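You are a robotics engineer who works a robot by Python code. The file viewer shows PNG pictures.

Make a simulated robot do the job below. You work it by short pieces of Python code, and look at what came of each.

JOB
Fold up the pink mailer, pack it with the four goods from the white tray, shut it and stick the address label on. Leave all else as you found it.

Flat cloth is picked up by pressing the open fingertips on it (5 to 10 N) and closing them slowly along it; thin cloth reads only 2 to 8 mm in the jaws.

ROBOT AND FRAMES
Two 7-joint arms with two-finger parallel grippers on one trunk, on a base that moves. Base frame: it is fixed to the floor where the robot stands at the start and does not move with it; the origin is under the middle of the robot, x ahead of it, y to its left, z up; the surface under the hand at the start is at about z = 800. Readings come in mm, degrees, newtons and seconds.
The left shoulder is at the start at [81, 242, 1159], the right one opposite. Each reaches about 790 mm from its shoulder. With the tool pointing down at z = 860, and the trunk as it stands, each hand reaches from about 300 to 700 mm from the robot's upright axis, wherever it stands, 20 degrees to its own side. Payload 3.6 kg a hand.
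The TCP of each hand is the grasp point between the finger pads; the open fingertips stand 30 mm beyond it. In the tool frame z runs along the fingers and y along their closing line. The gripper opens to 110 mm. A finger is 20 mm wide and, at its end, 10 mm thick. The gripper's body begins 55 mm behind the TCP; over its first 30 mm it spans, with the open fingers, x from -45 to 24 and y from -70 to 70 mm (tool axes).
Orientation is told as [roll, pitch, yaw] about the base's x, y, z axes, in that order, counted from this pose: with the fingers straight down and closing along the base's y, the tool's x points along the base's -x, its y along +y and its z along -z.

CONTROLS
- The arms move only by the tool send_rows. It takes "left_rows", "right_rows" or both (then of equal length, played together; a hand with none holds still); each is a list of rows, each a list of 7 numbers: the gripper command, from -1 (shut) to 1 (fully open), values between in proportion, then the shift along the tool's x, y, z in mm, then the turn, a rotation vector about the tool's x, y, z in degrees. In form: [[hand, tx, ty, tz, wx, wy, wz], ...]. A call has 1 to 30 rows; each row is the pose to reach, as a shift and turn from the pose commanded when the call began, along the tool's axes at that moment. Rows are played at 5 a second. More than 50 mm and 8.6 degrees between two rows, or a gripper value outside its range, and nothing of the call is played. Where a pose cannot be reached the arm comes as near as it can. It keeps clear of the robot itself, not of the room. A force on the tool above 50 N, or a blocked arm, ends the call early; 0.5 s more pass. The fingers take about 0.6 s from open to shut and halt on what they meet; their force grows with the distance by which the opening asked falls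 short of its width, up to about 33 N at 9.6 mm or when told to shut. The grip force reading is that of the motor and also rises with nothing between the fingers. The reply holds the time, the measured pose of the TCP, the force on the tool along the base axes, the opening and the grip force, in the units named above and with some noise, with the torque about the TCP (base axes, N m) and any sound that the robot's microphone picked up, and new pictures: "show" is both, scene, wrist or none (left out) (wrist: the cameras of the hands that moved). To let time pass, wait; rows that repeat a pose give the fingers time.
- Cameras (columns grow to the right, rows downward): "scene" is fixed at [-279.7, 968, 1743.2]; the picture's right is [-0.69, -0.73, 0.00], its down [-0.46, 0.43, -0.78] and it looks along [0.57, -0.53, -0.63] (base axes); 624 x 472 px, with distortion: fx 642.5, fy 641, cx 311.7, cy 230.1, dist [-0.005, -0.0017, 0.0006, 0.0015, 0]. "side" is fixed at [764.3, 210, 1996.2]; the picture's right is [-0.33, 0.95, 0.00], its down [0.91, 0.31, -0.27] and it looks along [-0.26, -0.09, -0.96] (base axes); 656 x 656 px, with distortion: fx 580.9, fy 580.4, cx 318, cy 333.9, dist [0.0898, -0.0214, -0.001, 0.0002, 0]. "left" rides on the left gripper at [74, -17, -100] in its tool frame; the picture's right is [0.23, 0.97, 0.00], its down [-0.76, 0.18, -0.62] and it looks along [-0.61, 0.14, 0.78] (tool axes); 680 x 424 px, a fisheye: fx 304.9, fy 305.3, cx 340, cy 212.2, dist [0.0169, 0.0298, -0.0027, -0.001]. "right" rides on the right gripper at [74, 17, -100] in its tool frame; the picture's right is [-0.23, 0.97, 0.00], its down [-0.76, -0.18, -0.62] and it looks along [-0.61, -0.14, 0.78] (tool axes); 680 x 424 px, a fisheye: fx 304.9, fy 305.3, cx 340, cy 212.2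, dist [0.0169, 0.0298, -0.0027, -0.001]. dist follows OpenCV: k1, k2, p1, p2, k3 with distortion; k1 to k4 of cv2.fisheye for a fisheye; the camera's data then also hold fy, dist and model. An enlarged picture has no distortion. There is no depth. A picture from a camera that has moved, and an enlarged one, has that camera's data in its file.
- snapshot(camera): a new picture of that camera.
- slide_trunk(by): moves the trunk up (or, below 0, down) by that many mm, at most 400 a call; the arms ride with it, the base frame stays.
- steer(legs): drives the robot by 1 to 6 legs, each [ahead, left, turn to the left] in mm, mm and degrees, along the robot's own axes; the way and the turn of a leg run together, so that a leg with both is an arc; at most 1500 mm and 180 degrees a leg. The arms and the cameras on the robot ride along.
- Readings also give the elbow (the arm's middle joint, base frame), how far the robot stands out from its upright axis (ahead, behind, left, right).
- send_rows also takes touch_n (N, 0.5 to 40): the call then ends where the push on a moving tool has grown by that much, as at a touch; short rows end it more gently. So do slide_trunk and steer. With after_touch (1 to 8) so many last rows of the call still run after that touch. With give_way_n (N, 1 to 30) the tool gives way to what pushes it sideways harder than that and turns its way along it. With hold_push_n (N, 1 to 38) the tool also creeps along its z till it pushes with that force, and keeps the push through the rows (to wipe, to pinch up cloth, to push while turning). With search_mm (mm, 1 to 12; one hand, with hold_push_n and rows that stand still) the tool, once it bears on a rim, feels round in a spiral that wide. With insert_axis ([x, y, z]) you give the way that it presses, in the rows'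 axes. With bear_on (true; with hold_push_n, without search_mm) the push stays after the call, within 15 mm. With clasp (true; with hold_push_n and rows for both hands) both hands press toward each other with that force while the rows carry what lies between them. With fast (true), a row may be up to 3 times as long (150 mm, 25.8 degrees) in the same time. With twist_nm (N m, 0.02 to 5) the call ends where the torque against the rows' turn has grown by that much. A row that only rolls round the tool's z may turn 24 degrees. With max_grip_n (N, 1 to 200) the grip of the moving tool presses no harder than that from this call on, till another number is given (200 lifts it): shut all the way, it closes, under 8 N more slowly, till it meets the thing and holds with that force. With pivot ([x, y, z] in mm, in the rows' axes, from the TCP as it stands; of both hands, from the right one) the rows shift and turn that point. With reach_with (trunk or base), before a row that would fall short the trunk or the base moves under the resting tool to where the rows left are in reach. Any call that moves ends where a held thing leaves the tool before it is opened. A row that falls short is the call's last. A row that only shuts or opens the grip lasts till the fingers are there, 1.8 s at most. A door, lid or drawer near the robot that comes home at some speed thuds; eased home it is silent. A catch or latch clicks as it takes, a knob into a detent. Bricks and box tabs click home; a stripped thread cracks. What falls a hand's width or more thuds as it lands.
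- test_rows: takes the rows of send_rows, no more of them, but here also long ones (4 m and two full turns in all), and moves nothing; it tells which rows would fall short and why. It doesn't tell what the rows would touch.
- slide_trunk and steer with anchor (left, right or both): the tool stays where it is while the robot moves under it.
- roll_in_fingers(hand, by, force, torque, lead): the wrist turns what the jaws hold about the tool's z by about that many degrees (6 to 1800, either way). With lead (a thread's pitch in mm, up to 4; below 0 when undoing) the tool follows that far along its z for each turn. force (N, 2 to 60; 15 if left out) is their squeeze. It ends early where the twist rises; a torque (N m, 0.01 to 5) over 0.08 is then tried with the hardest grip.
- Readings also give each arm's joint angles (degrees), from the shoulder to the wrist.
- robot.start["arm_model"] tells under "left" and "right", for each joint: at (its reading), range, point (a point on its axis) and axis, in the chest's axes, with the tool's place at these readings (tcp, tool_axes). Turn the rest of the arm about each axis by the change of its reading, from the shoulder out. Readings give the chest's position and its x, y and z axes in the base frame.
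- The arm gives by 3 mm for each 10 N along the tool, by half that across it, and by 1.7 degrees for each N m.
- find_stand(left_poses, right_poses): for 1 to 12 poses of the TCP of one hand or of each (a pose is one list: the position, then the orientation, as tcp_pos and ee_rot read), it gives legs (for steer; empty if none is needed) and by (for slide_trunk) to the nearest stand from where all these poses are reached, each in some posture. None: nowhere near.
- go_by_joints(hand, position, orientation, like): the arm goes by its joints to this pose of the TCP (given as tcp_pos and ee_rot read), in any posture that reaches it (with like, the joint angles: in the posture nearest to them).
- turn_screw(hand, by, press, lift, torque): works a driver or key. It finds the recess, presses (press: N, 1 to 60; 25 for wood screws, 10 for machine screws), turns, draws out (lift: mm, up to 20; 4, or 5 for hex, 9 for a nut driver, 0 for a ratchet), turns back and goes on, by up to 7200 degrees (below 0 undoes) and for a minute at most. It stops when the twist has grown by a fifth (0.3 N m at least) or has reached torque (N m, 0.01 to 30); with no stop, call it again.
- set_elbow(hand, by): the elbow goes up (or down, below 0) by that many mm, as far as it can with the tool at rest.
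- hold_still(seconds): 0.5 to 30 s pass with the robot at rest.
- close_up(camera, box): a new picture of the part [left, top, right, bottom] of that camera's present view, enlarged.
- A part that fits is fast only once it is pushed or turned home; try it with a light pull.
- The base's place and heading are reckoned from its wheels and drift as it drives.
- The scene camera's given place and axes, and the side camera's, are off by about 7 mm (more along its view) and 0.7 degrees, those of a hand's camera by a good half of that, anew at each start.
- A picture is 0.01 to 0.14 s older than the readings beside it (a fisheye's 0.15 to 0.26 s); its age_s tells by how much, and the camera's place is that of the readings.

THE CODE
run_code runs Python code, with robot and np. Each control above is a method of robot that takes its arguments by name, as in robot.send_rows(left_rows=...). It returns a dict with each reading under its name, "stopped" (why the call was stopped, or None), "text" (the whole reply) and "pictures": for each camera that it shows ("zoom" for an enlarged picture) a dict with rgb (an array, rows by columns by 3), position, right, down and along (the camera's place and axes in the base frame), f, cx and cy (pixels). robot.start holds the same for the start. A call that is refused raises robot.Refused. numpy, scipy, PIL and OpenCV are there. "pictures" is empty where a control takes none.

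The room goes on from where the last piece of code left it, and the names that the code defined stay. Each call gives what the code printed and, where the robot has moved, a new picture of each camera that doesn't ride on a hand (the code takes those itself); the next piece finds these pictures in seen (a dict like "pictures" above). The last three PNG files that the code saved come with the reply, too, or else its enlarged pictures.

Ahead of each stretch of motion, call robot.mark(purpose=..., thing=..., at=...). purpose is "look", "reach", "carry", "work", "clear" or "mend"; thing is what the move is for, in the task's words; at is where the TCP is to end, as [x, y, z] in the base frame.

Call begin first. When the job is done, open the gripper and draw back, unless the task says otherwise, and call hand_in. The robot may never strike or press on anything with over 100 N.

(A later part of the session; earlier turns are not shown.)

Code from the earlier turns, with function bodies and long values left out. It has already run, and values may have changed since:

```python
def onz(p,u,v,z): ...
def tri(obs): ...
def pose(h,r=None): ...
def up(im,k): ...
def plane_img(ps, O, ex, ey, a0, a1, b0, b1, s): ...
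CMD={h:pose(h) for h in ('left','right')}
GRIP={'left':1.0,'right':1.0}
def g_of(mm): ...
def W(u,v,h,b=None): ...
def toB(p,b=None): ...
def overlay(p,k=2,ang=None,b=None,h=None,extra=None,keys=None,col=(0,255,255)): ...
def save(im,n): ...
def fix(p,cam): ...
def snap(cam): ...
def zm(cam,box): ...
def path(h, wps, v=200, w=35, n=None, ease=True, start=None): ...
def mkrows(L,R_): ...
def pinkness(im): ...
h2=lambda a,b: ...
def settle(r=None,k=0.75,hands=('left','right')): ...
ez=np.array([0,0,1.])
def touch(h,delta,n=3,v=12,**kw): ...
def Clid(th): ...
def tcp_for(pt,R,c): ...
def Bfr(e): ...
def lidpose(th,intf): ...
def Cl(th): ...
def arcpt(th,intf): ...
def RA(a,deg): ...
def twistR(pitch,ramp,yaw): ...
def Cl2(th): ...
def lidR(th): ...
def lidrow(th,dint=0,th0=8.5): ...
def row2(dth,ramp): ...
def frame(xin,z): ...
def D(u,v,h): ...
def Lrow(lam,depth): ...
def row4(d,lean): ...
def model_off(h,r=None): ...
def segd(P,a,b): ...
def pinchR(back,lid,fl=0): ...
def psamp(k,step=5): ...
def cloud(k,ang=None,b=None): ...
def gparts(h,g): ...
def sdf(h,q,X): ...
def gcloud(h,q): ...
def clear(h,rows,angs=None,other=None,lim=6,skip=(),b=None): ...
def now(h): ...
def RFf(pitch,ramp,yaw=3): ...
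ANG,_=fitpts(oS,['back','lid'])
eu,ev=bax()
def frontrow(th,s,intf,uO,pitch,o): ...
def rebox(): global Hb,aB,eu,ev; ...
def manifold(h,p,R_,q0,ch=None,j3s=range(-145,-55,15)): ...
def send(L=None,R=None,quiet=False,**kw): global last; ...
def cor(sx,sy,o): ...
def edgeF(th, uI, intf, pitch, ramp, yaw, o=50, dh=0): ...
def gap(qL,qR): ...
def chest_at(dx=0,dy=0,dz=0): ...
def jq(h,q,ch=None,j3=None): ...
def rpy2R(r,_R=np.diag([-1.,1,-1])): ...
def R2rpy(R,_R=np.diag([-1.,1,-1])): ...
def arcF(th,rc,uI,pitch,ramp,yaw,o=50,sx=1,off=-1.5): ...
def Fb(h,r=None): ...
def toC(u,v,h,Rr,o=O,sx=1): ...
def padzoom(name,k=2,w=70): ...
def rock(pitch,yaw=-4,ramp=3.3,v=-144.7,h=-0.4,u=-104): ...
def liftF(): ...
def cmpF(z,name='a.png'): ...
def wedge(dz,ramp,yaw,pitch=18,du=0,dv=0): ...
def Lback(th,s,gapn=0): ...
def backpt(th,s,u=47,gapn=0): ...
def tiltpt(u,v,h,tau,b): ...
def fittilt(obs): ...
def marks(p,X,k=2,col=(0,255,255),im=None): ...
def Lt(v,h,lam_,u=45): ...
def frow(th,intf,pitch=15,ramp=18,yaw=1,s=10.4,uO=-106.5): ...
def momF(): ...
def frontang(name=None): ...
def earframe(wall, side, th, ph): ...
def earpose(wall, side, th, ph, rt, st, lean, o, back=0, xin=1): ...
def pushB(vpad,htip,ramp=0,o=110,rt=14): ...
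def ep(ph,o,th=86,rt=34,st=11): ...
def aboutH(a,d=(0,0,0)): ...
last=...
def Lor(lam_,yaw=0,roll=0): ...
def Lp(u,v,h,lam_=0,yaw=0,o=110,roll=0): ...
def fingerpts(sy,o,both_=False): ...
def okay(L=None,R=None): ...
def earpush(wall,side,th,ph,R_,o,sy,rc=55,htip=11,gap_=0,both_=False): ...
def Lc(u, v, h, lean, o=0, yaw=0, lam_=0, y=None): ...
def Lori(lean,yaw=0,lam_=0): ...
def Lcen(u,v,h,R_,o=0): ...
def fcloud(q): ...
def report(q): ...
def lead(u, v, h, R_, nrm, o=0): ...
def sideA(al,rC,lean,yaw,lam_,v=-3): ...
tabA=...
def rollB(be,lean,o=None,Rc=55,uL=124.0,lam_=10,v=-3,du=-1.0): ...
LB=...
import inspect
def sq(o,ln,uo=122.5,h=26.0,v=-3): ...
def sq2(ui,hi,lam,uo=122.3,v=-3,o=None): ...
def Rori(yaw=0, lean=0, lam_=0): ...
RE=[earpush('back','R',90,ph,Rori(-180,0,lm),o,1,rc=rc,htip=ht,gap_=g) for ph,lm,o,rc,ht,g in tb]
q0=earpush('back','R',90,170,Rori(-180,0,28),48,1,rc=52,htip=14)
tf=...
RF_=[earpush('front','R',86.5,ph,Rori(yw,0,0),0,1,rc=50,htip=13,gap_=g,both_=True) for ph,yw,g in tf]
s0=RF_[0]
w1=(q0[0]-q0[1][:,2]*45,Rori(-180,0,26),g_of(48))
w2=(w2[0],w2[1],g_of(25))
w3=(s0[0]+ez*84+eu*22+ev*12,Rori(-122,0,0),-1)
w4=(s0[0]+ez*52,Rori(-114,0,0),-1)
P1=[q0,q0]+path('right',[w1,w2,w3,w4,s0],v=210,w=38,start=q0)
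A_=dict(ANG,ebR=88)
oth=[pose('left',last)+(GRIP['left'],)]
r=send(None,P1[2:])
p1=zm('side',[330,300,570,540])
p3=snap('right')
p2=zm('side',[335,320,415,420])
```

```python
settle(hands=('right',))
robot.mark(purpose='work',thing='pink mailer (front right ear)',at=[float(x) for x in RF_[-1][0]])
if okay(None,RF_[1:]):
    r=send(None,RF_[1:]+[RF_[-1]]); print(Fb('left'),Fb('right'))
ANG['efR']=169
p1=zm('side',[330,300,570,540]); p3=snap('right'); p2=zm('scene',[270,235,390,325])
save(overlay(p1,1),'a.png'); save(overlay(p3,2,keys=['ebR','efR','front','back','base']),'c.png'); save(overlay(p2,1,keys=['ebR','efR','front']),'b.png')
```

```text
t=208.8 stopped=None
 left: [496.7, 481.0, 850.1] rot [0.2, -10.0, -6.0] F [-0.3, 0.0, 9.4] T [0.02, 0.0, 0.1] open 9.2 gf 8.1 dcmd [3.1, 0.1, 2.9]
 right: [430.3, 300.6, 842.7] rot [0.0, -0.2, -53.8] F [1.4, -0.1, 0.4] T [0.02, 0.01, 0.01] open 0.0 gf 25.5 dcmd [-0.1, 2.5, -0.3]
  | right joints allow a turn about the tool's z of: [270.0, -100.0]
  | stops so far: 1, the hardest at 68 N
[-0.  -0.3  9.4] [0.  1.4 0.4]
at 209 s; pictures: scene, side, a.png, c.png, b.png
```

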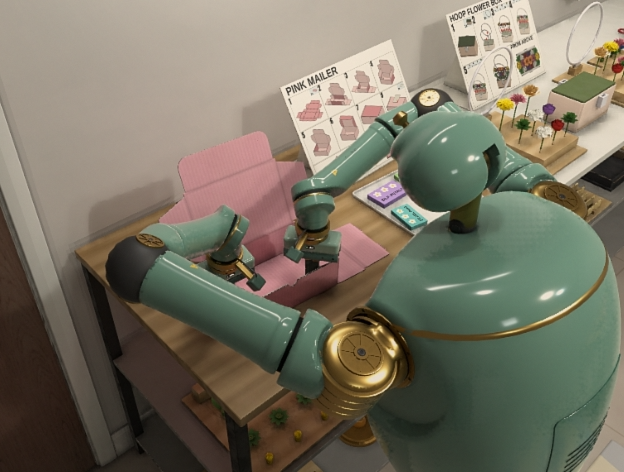

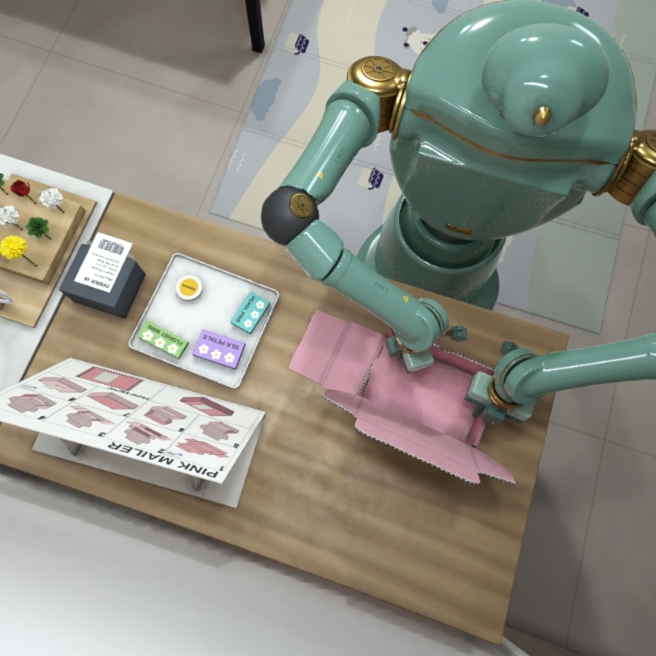

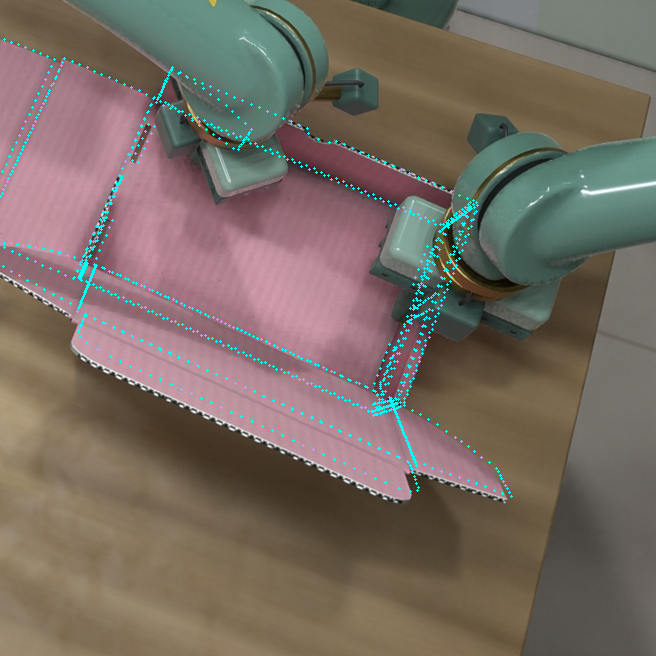

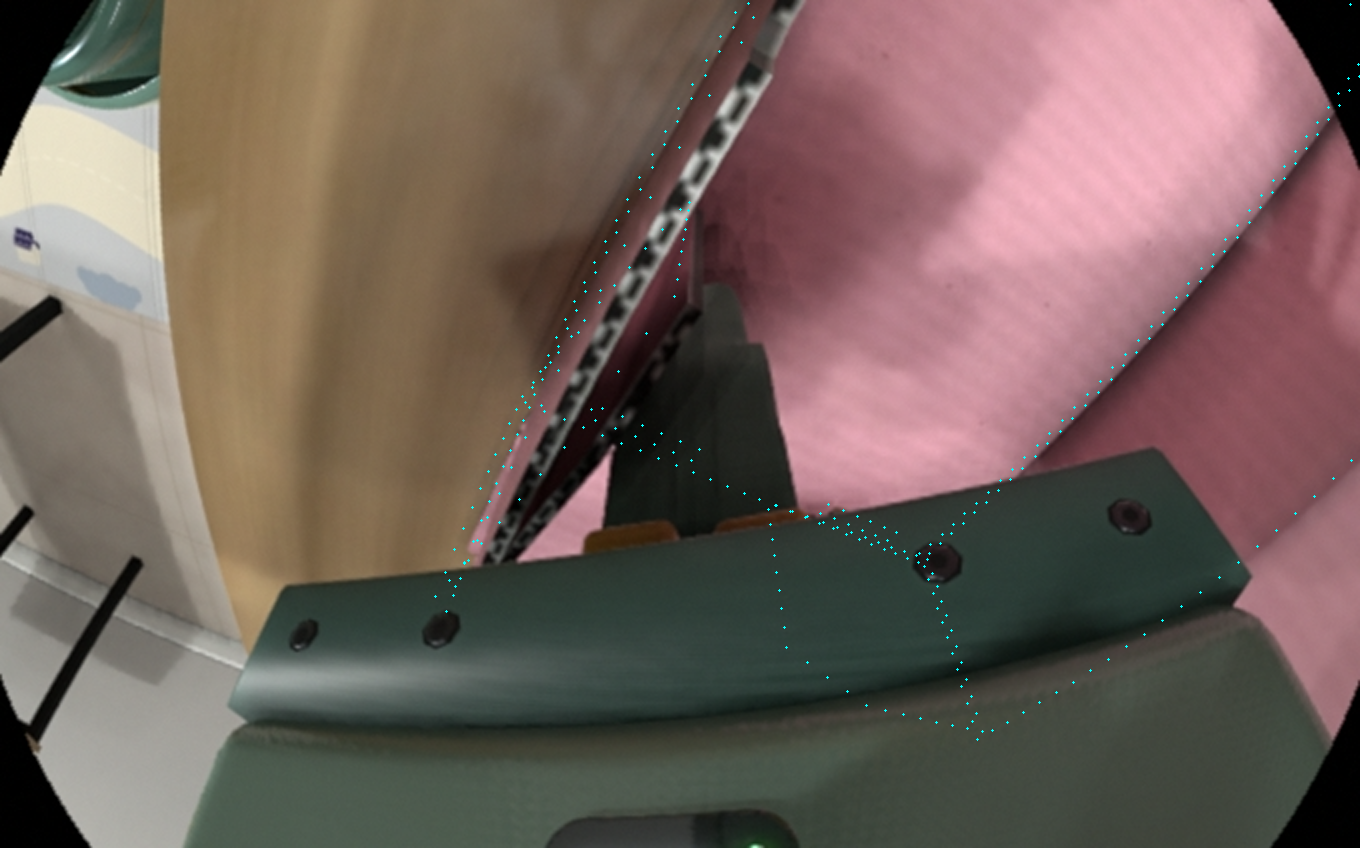

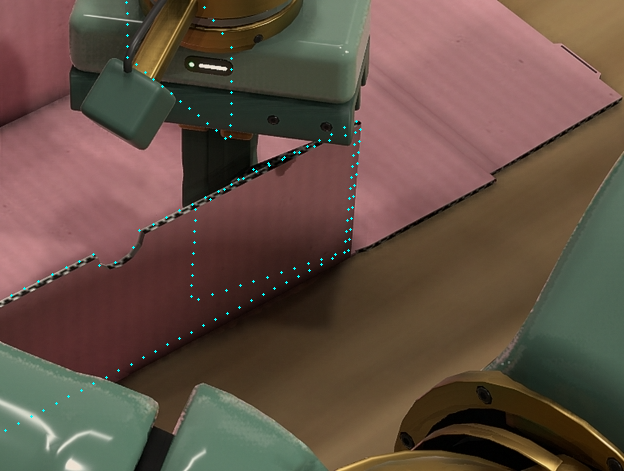

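```python
ANG['front']=88; ANG['back']=89.3
t1=zm('side',[120,240,290,410]); t2=zm('scene',[340,165,450,248]); t3=zm('side',[195,280,285,370])
save(t1['rgb'],'a.png'); save(t2['rgb'],'b.png'); save(t3['rgb'],'c.png')
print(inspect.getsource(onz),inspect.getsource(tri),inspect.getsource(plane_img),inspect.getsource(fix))
```

```text
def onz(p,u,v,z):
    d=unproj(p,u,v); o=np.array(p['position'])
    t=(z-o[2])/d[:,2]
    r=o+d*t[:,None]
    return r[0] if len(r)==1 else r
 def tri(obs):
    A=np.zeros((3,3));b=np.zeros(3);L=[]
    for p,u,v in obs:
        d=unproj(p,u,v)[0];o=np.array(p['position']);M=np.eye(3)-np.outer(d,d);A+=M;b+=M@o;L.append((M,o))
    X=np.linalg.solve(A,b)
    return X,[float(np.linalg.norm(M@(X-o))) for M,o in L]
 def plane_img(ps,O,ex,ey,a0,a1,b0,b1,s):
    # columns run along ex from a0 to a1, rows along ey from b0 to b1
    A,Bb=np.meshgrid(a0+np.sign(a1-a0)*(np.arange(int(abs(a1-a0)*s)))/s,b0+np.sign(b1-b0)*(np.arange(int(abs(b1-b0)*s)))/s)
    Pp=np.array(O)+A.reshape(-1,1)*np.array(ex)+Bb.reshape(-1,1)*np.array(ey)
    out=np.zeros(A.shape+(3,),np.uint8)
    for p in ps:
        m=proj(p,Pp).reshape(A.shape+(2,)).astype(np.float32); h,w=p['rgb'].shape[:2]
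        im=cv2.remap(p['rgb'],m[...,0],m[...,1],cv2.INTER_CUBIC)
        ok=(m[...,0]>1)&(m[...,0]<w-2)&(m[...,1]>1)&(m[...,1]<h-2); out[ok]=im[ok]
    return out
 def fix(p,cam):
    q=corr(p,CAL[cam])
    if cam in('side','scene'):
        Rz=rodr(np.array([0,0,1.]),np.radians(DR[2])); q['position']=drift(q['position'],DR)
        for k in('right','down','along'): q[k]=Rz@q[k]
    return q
at 209 s; pictures: a.png, b.png, c.png
```

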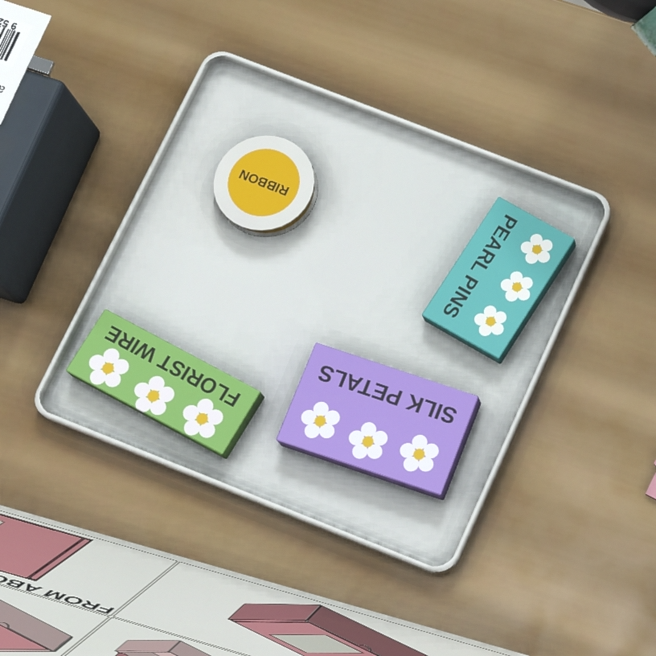

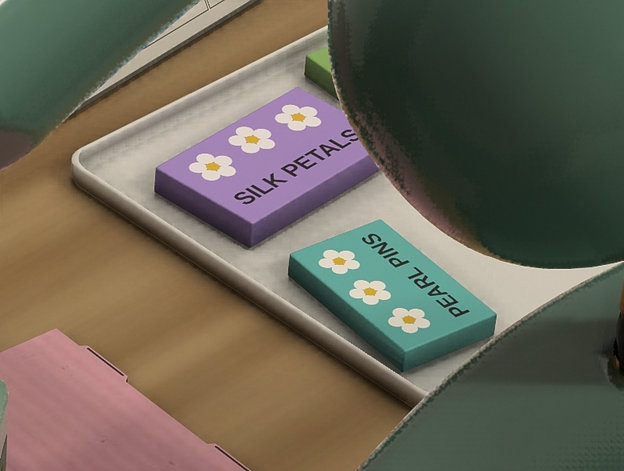

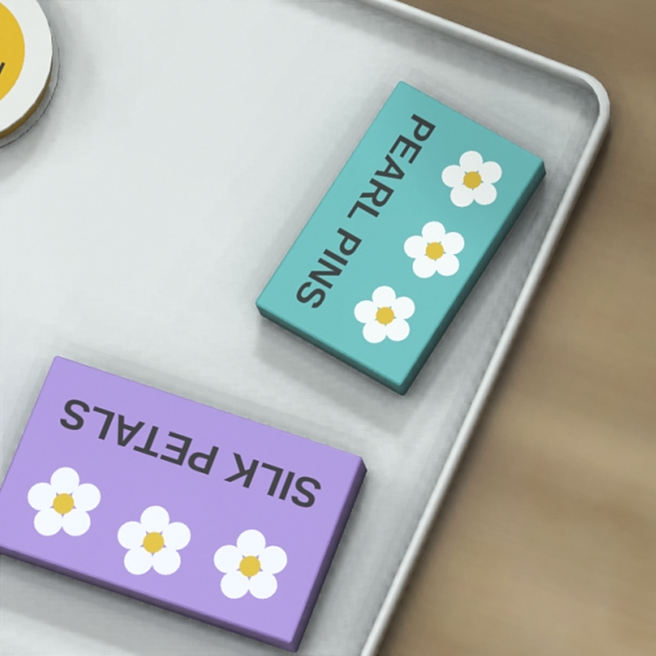

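```python
def T(*o):
    X,e=tri(list(o)); return X.round(1),np.round(e,1)
print('pins flowers'); print(T((t3,384,315),(t2,339,261))); print(T((t3,434,250),(t2,370,292))); print(T((t3,472,179),(t2,409,319)))
print('pins corners'); print(T((t3,402,81),(t2,496,316))); print(T((t3,544,162),(t2,403,353))); print(T((t3,400,388),(t2,289,257))); print(T((t3,257,303),(t2,382,220)))
print('petals flowers'); print(T((t3,249,565),(t2,212,167))); print(T((t3,154,542),(t2,252,139))); print(T((t3,63,503),(t2,297,118)))
print('petals corners'); print(T((t3,362,458),(t2,251,222))); print(T((t3,294,644),(t2,156,168))); print(T((t1,277,439),(t2,299,87)))
print('tray'); print(T((t1,450,566),(t2,75,155)))
print('tray corners',[onz(t1,*c,815).round(0) for c in [(213,45),(616,197),(455,578),(28,408)]])
print('wire',[onz(t1,*c,820).round(0) for c in [(105,310),(261,391),(224,452),(67,369)]])
print('ribbon',[onz(t1,*c,825).round(0) for c in [(264,183),(214,183),(314,183),(264,136),(264,230)]])
```

```text
pins flowers
(array([470.1, -29.6, 813.6]), array([0., 0.]))
(array([446.8, -22.8, 813.5]), array([0., 0.]))
(array([423. , -19.7, 814.1]), array([0.1, 0.1]))
pins corners
(array([400.6, -50. , 812.6]), array([0.1, 0.1]))
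(array([410.9,  -1.9, 812.6]), array([0.1, 0.1]))
(array([488.5, -18.2, 811.3]), array([0.2, 0.2]))
(array([477.8, -66.4, 812.8]), array([0.6, 0.6]))
petals flowers
(array([552.6, -39.4, 815.3]), array([0.4, 0.4]))
(array([554.7, -67.7, 815.8]), array([0., 0.]))
(array([552.5, -96.2, 815.1]), array([0.4, 0.4]))
petals corners
(array([512.7, -20.2, 816. ]), array([0.1, 0.1]))
(array([569.4, -19.9, 815.1]), array([0.5, 0.5]))
(array([ 568.8, -114.9,  815. ]), array([0.4, 0.4]))
tray
(array([603.3,  -3.2, 812.4]), array([0.7, 0.7]))
tray corners [array([ 368., -234.,  815.]), array([381.,  12., 815.]), array([609.,   3., 815.]), array([ 596., -248.,  815.])]
wire [array([ 533., -229.,  820.]), array([ 548., -131.,  820.]), array([ 586., -137.,  820.]), array([ 570., -235.,  820.])]
ribbon [array([ 438., -173.,  825.]), array([ 447., -199.,  825.]), array([ 429., -147.,  825.]), array([ 413., -183.,  825.]), array([ 464., -162.,  825.])]
at 209 s; pictures: none, as the robot has not moved
```

```python
def mir(q):
    M=np.eye(3)-2*np.outer(eu,eu); c=W(0,0,0)
    return (c+M@(np.array(q[0])-c),M@q[1]@np.diag([1,-1,1.]),q[2])
def tiltL(phi,base,dz=0,g=None):
    Rt=RA(ev,-phi); c=W(122,0,0); return (c+Rt@(base[0]-c)+ez*dz,Rt@base[1],GRIP['left'] if g is None else g)
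Lhold=(CMD['left'][0].copy(),CMD['left'][1].copy())
print('right end rises to',toB(W(122,0,0)+RA(ev,-7.5)@(W(-120,0,0)-W(122,0,0))))
settle(hands=('right',))
for yw in (0,15,30):
  for ln in (40,45):
    q=mir(lead(290,-3,19,Lori(ln,yw,6),-eu)); print(yw,ln,toB(q[0]).round(0),jq('right',q),gcloud('right',q)[:,2].min().round(0))
for al,rC,ln,yw,lm in tabA[2:]:
    q=mir(sideA(al,rC,ln,yw*0.5,lm)); print(al,toB(q[0]).round(0),jq('right',q)[0])
for q in LB: print(jq('right',mir(q))[0])
```

```text
right end rises to [-1.17929656e+02  6.44552114e-15  3.15873385e+01]
0 40 [-318.   -6.   36.] (array([ 110.,   72., -117.,  106.,  -69.,   50., -174.]), np.float64(0.0)) 806.0
0 45 [-319.   -6.   34.] (array([ 108.,   73., -117.,  104.,  -60.,   49., -182.]), np.float64(0.0)) 805.0
15 40 [-318.  -11.   36.] (array([ 110.,   77., -117.,  115.,  -84.,   39., -144.]), np.float64(0.0)) 806.0
15 45 [-320.  -11.   34.] (array([ 108.,   78., -117.,  113.,  -73.,   35., -153.]), np.float64(0.0)) 805.0
30 40 [-317.  -15.   36.] (array([ 109.,   79., -117.,  123., -111.,   35., -105.]), np.float64(0.0)) 806.0
30 45 [-318.  -16.   34.] (array([ 107.,   81., -117.,  122., -107.,   28., -107.]), np.float64(0.0)) 805.0
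0 [-293.  -11.   19.] [ 107.   73. -117.  116.  -91.   34. -133.]
7 [-289.  -11.   36.] [ 110.   73. -117.  117.  -91.   36. -131.]
16 [-280.  -11.   57.] [ 113.   73. -117.  118.  -92.   40. -130.]
26 [-268.  -11.   79.] [ 118.   71. -117.  120.  -95.   45. -126.]
37 [-253.  -10.  102.] [ 122.   67. -117.  121.  -97.   50. -124.]
48 [-235.  -10.  122.] [ 126.   63. -117.  121.  -98.   54. -122.]
59 [-213.  -10.  138.] [ 129.   57. -117.  120.  -98.   57. -120.]
69 [-191.   -9.  150.] [ 132.   51. -117.  118.  -96.   60. -121.]
77 [-172.   -9.  156.] [ 133.   47. -117.  116.  -95.   61. -121.]
82 [-160.   -8.  158.] [ 133.   44. -117.  115.  -94.   61. -121.]
[ 133.   41. -117.  114.  -94.   61. -120.]
[ 134.   38. -117.  113.  -92.   62. -120.]
[ 134.   37. -117.  112.  -93.   61. -119.]
[ 133.   36. -117.  112.  -94.   60. -117.]
[ 131.   35. -117.  112.  -95.   60. -116.]
[ 130.   34. -117.  112.  -97.   59. -114.]
[ 128.   34. -117.  112.  -98.   58. -113.]
[ 126.   32. -117.  111. -100.   57. -111.]
[ 124.   32. -117.  111. -102.   56. -110.]
at 209 s; pictures: none, as the robot has not moved
```

```python
c0=CMD['right']
w1=(c0[0]+ez*45+ev*5,Rori(-46,0,0),-1)
w2=Lcen(-85,-35,97,Rori(-42,5,0)); w3=Lcen(-215,-12,108,Rori(-35,22,3))
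w4=mir(lead(299,-3,72,Lori(37,30,6),-eu)); w5=mir(lead(294,-3,20,Lori(40,30,6),-eu))
PR=path('right',[w1,w2,w3,w4,w5],v=200,w=35)
n=len(PR); print(n)
ph=[7.5*(lambda s:s*s*(3-2*s))(np.clip((i+1-0.42*n)/(0.5*n),0,1)) for i in range(n)]
gl=[GRIP['left']]+[g_of(4.0)]*(n-1)
PL=[tiltL(p,Lhold,dz=min(1.2,0.3*i),g=g) for i,(p,g) in enumerate(zip(ph,gl))]
def untilt(q,phi):
    Rt=RA(ev,phi); c=W(122,0,0); return (c+Rt@(q[0]-c),Rt@q[1],q[2])
ANG['efR']=88
clear('right',[untilt(q,p) for q,p in zip(PR,ph)][3:],ANG,lim=10)
for q,p in zip(PR,ph): print(toB(q[0]).round(0),round(p,1),gcloud('right',q)[:,2].min().round(0))
print(jq('left',PL[-1]),okay(PL,PR))
```

```text
12
7 z=766
8 z=751
[-70. -51.  56.] 0.0 826.0
[-70. -46.  92.] 0.0 862.0
[-87. -35. 127.] 0.0 896.0
[-117.  -29.  131.] 0.0 899.0
[-160.  -22.  134.] 0.0 902.0
[-204.  -16.  136.] 0.5 903.0
[-241.  -12.  135.] 1.9 902.0
[-281.  -12.  126.] 3.7 894.0
[-314.  -14.  109.] 5.5 878.0
[-325.  -15.   88.] 6.9 857.0
[-324.  -15.   53.] 7.5 823.0
[-321.  -15.   37.] 7.5 807.0
(array([ 123.,   34., -125.,  104., -101.,   61., -136.]), np.float64(0.0)) True
at 209 s; pictures: scene, side
```

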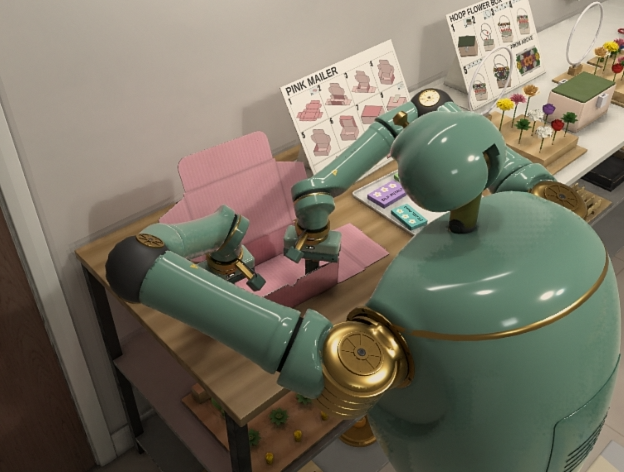

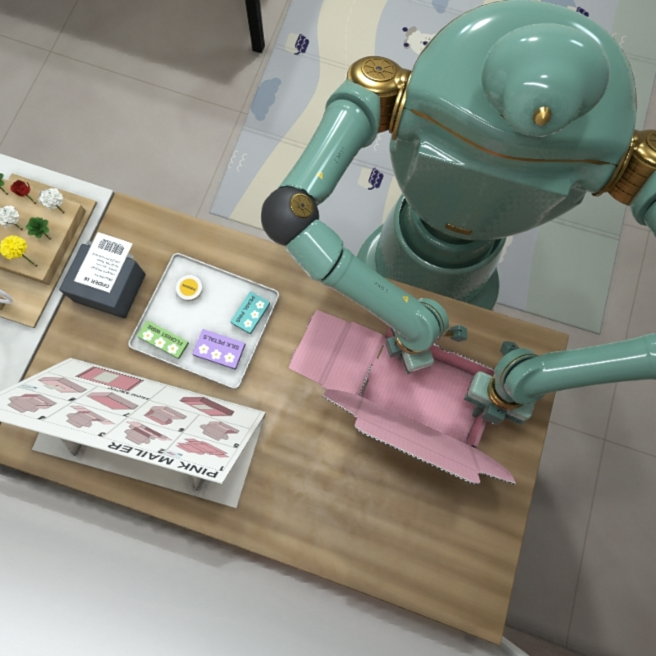

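```python
PR=path('right',[w1,w2,w3,w4,w5],v=175,w=35); n=len(PR)
ph=[7.5*(lambda s:s*s*(3-2*s))(np.clip((i+1-0.42*n)/(0.5*n),0,1)) for i in range(n)]
gl=[GRIP['left']]+[g_of(4.0)]*(n-1)
PL=[tiltL(p,Lhold,dz=min(1.2,0.3*i),g=g) for i,(p,g) in enumerate(zip(ph,gl))]
if okay(PL,PR):
    robot.mark(purpose='reach',thing='pink mailer (right side panel)',at=[float(x) for x in w5[0]])
    r=send(PL,PR); print(Fb('left'),Fb('right'))
p1=zm('side',[270,280,450,460]); p3=snap('right'); p2=zm('scene',[270,205,400,303])
save(p1['rgb'],'a.png'); save(up(p3['rgb'],2),'c.png'); save(p2['rgb'],'b.png')
```

```text
t=212.6 stopped=None
 left: [496.2, 486.5, 849.5] rot [-7.3, -10.0, -4.9] F [0.5, 0.1, 5.1] T [0.09, -0.05, 0.05] open 9.1 gf 18.1 dcmd [1.9, -0.5, 0.8]
 right: [439.9, 44.9, 838.1] rot [40.3, -4.2, -40.0] F [1.0, 0.6, 0.2] T [-0.01, 0.02, 0.01] open 0.0 gf 25.6 dcmd [-0.0, -1.0, 0.9]
  | left joints allow a turn about the tool's z of: [30.0, -340.0]
  | right joints allow a turn about the tool's z of: [280.0, -70.0]
  | stops so far: 1, the hardest at 68 N
[0.2 0.5 5.1] [0.7 0.9 0.2]
at 213 s; pictures: scene, side, a.png, c.png, b.png
```

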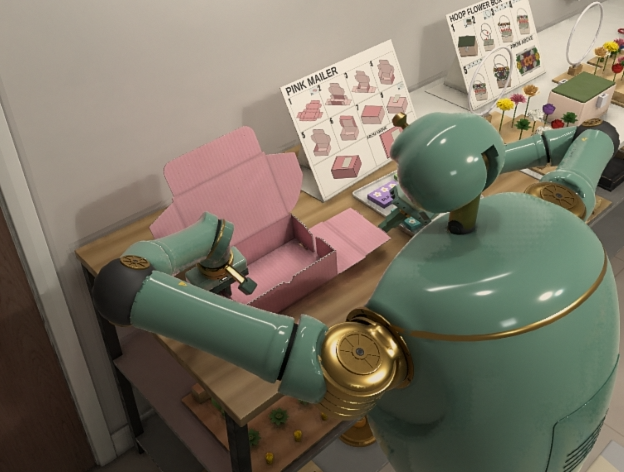

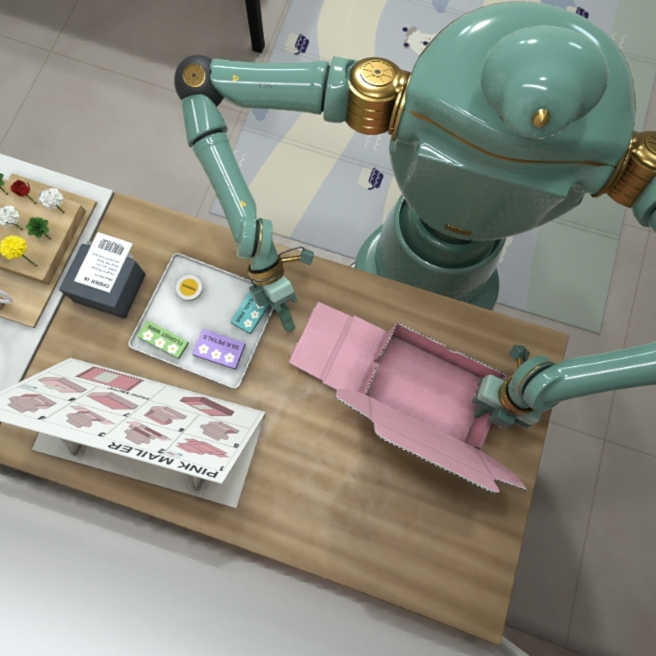

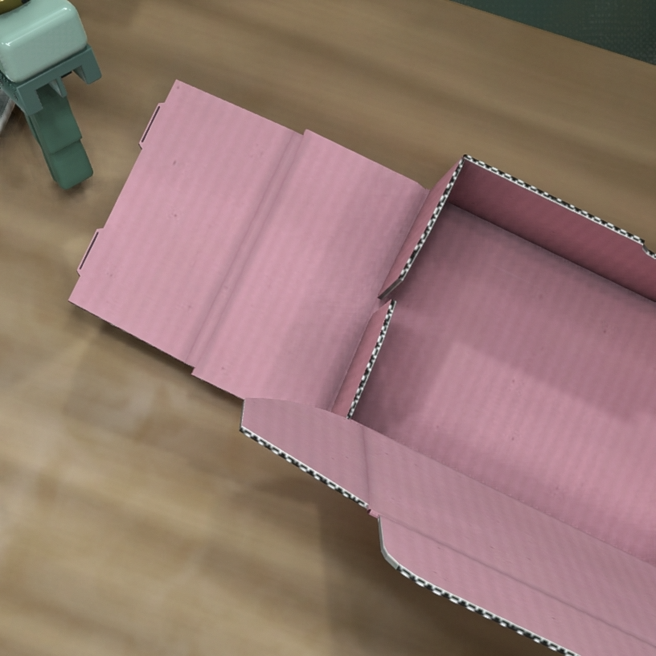

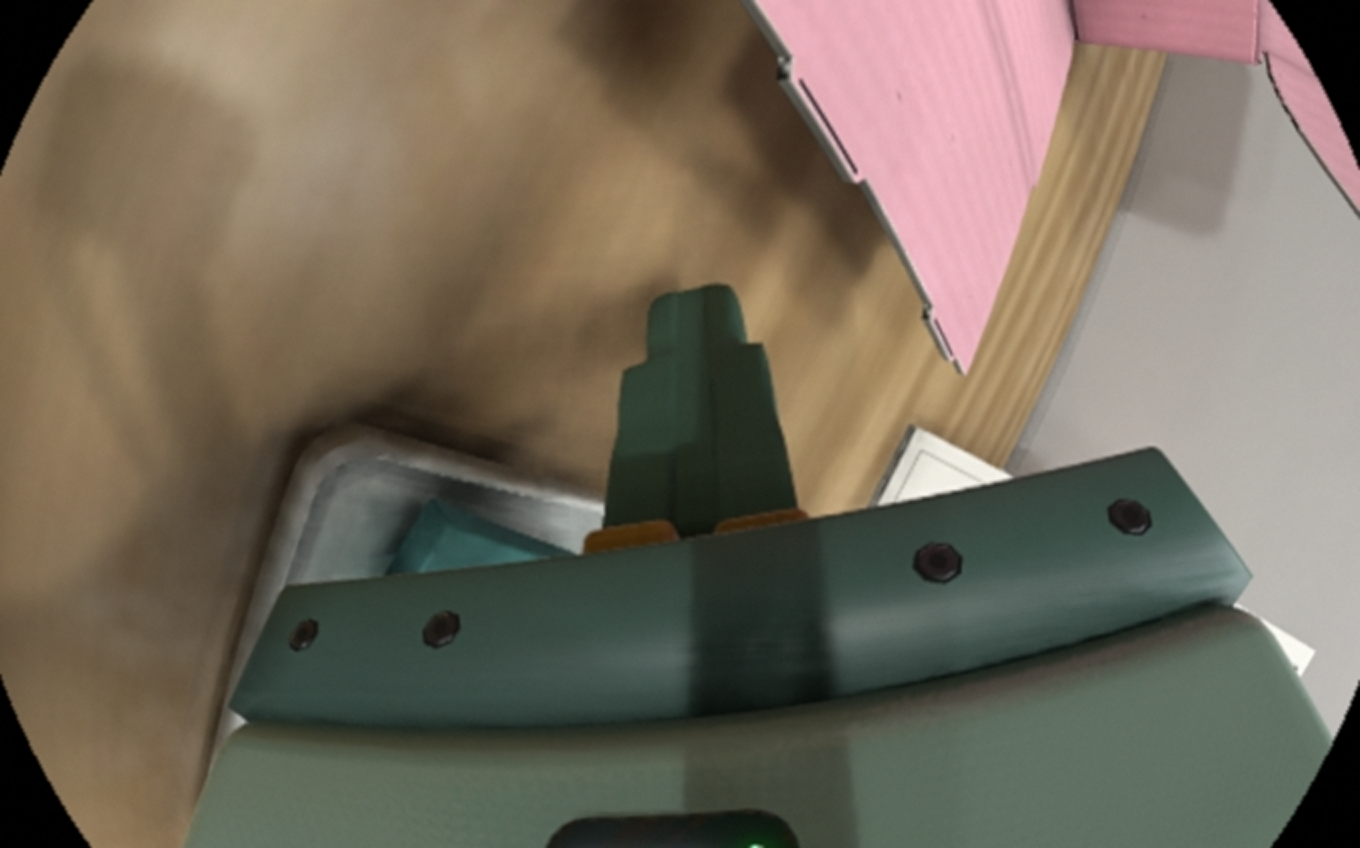

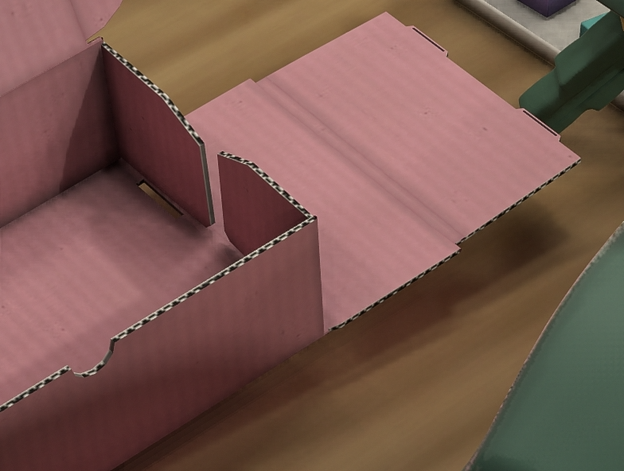

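```python
for o in [((p1,177,80),(p2,581,158)),((p1,69,300),(p2,387,13)),((p1,305,129),(p2,459,249)),((p1,193,374),(p2,251,80))]:
    X,e=tri(list(o)); print(toB(X).round(1),np.round(e,1))
Rt=RA(ev,7.5); c=W(122,0,0)
for nm,o in [('ef hinge top',((p1,465,157),(p2,315,216))),('ef tip top',((p1,384,296),(p2,220,153))),('eb tip top',((p1,391,301),(p2,202,144)))]:
    X,e=tri(list(o)); print(nm,toB(c+Rt@(X-c)).round(1),np.round(e,1))
```

```text
[-273.5  -71.9   49.3] [0.6 0.6]
[-274.1   69.1   48.3] [0.3 0.3]
[-195.8  -78.4   38.7] [0.4 0.4]
[-195.5   76.4   38.5] [0.3 0.3]
ef hinge top [-119.6  -79.8   72.7] [0.4 0.4]
ef tip top [-126.6    1.7   47.4] [1.4 1.4]
eb tip top [-121.7    5.1   54.2] [0.1 0.1]
at 213 s; pictures: none, as the robot has not moved
```

```python
settle(hands=('right',))
RA_=[mir(lead(284,-3,21,Lori(40,30,6),-eu)),mir(lead(268,-3,24,Lori(40,30,6),-eu)),mir(lead(259,-3,33,Lori(40,30,6),-eu)),mir(sideA(19,137,39,29,6))]+[mir(sideA(*t)) for t in [(27,134,37,27,7)]+tabA[6:]]
phs=[7.5,7.5,7.2,6,4,2,0.6,0,0,0,0]
PL=[tiltL(p,Lhold,dz=1.2) for p in phs]
print(len(RA_),len(PL))
if okay(PL,RA_):
    robot.mark(purpose='work',thing='pink mailer (right side wall)',at=[float(x) for x in RA_[-1][0]])
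    r=send(PL,RA_); print(Fb('left'),Fb('right'))
ANG.update(outR=78,spR=4,inR=4,efR=88)
p1=zm('side',[330,300,470,440]); p3=snap('right'); p2=zm('scene',[270,185,400,283])
save(overlay(p1,1,keys=['outR','spR','inR','efR','ebR','base']),'a.png'); save(overlay(p3,2,keys=['outR','spR','inR','efR','ebR','base']),'c.png'); save(overlay(p2,1,keys=['outR','spR','inR','efR','ebR','base']),'b.png')
```

```text
11 11
t=215.3 stopped=None
 left: [496.2, 481.1, 850.7] rot [-0.1, -10.1, -6.0] F [0.1, 1.7, 6.0] T [-0.04, 0.04, 0.0] open 9.1 gf 18.8 dcmd [2.6, 0.2, 2.3]
 right: [464.0, 205.4, 957.3] rot [22.3, -9.3, -11.9] F [0.6, -0.9, -0.5] T [-0.05, 0.01, 0.01] open 0.0 gf 26.1 dcmd [0.3, 0.0, -1.2]
  | left joints allow a turn about the tool's z of: [30.0, -340.0]
  | right joints allow a turn about the tool's z of: [300.0, -50.0]
  | stops so far: 1, the hardest at 68 N
[ 1.7 -0.1  6. ] [-0.8  0.7 -0.5]
at 215 s; pictures: scene, side, a.png, c.png, b.png
```

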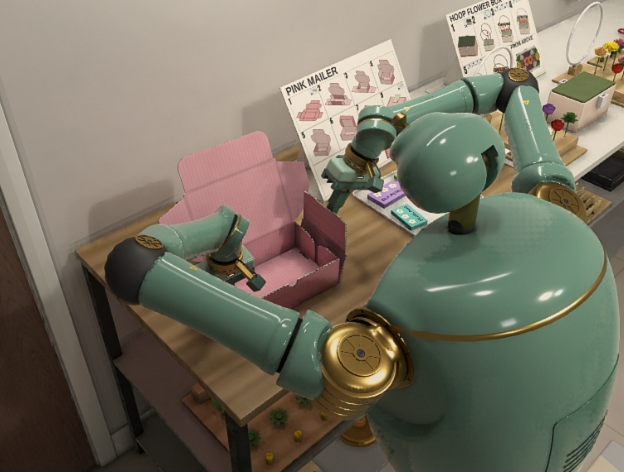

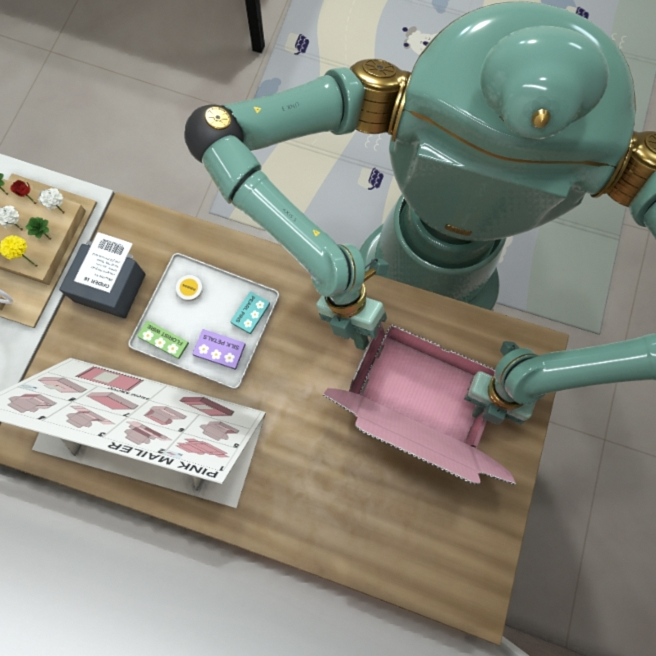

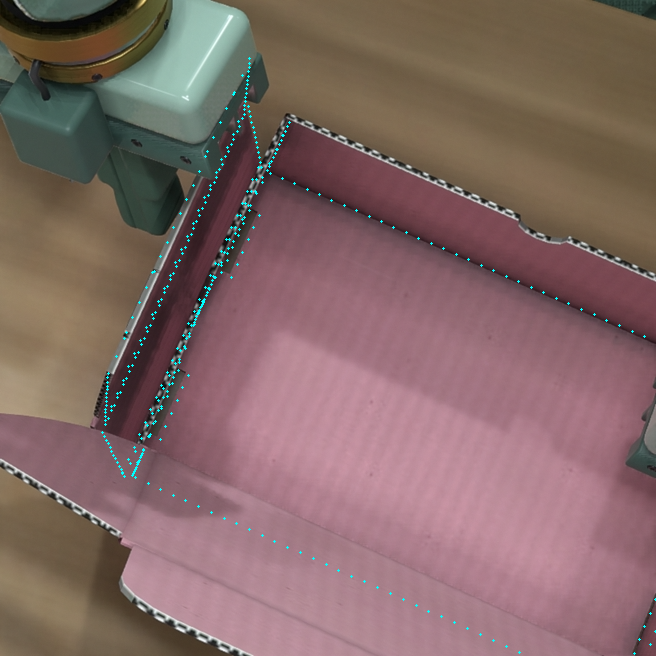

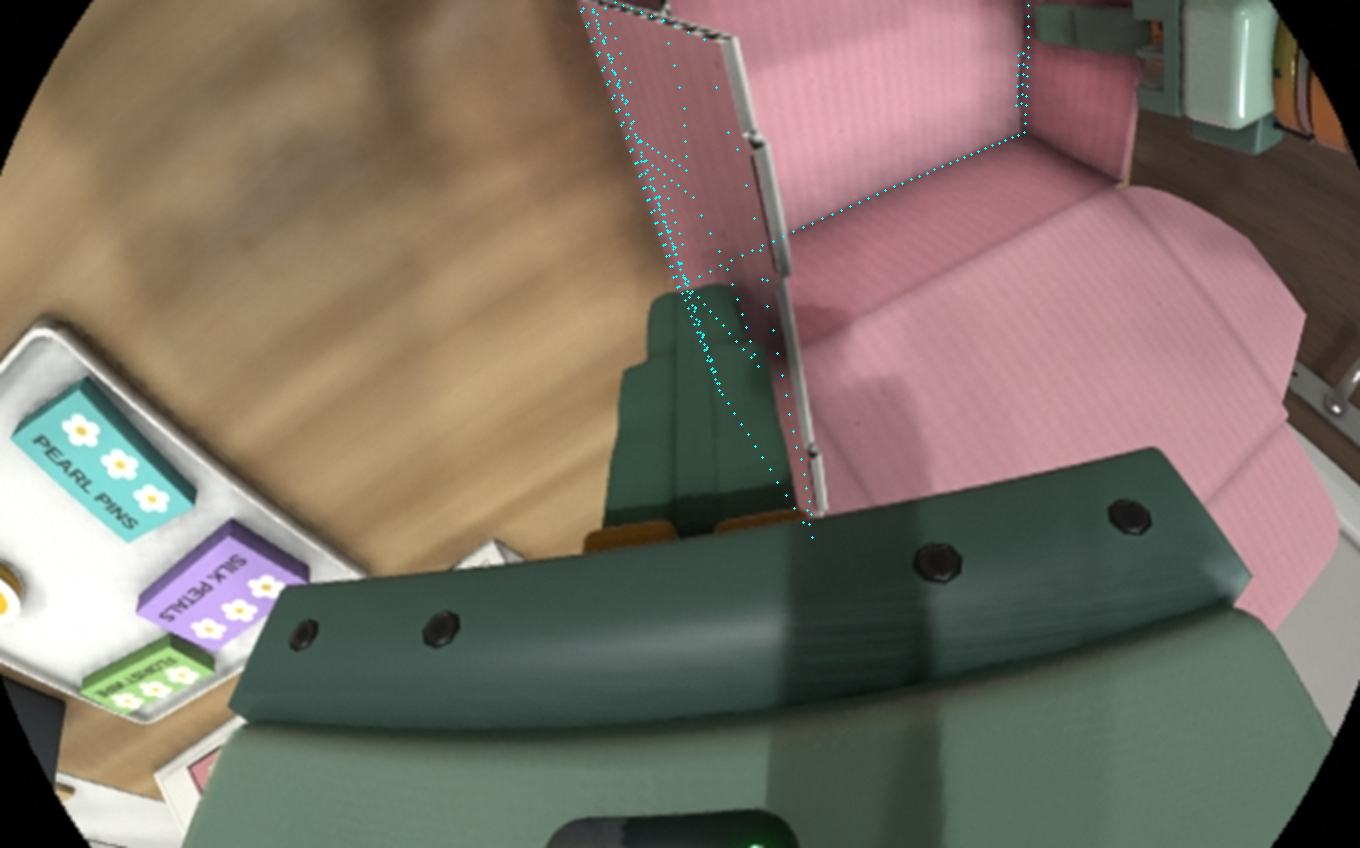

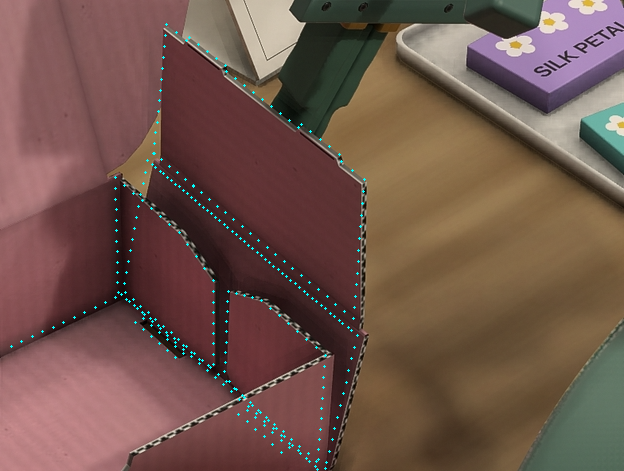

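```python
settle(hands=('right',))
RB=[mir(q) for q in LB]
if okay(None,RB):
    robot.mark(purpose='work',thing='pink mailer (right inner panel)',at=[float(x) for x in RB[-1][0]])
    r=send(None,RB[:7]); print(Fb('left'),Fb('right'))
ANG.update(outR=90,spR=43,inR=23,efR=90,ebR=90)
ks=['outR','spR','inR','efR','ebR','base']
p1=zm('side',[330,300,470,440]); p3=snap('right'); p2=zm('scene',[270,205,400,303])
save(overlay(p1,1,keys=ks),'a.png'); save(overlay(p3,2,keys=ks),'c.png'); save(overlay(p2,1,keys=ks),'b.png')
```

```text
t=217.1 stopped=None
 left: [496.1, 481.0, 850.7] rot [-0.1, -9.9, -6.2] F [0.0, -0.1, 5.6] T [-0.06, -0.19, -0.02] open 9.1 gf 19.0 dcmd [2.5, 0.1, 2.3]
 right: [469.6, 255.0, 922.8] rot [20.4, -9.4, -9.6] F [0.7, -0.1, 3.0] T [0.15, 0.04, -0.05] open 54.6 gf 1.2 dcmd [0.3, 0.9, 0.6]
  | right joints allow a turn about the tool's z of: [320.0, -50.0]
  | stops so far: 1, the hardest at 68 N
[-0.1  0.   5.6] [-0.   0.7  3. ]
at 217 s; pictures: scene, side, a.png, c.png, b.png
```

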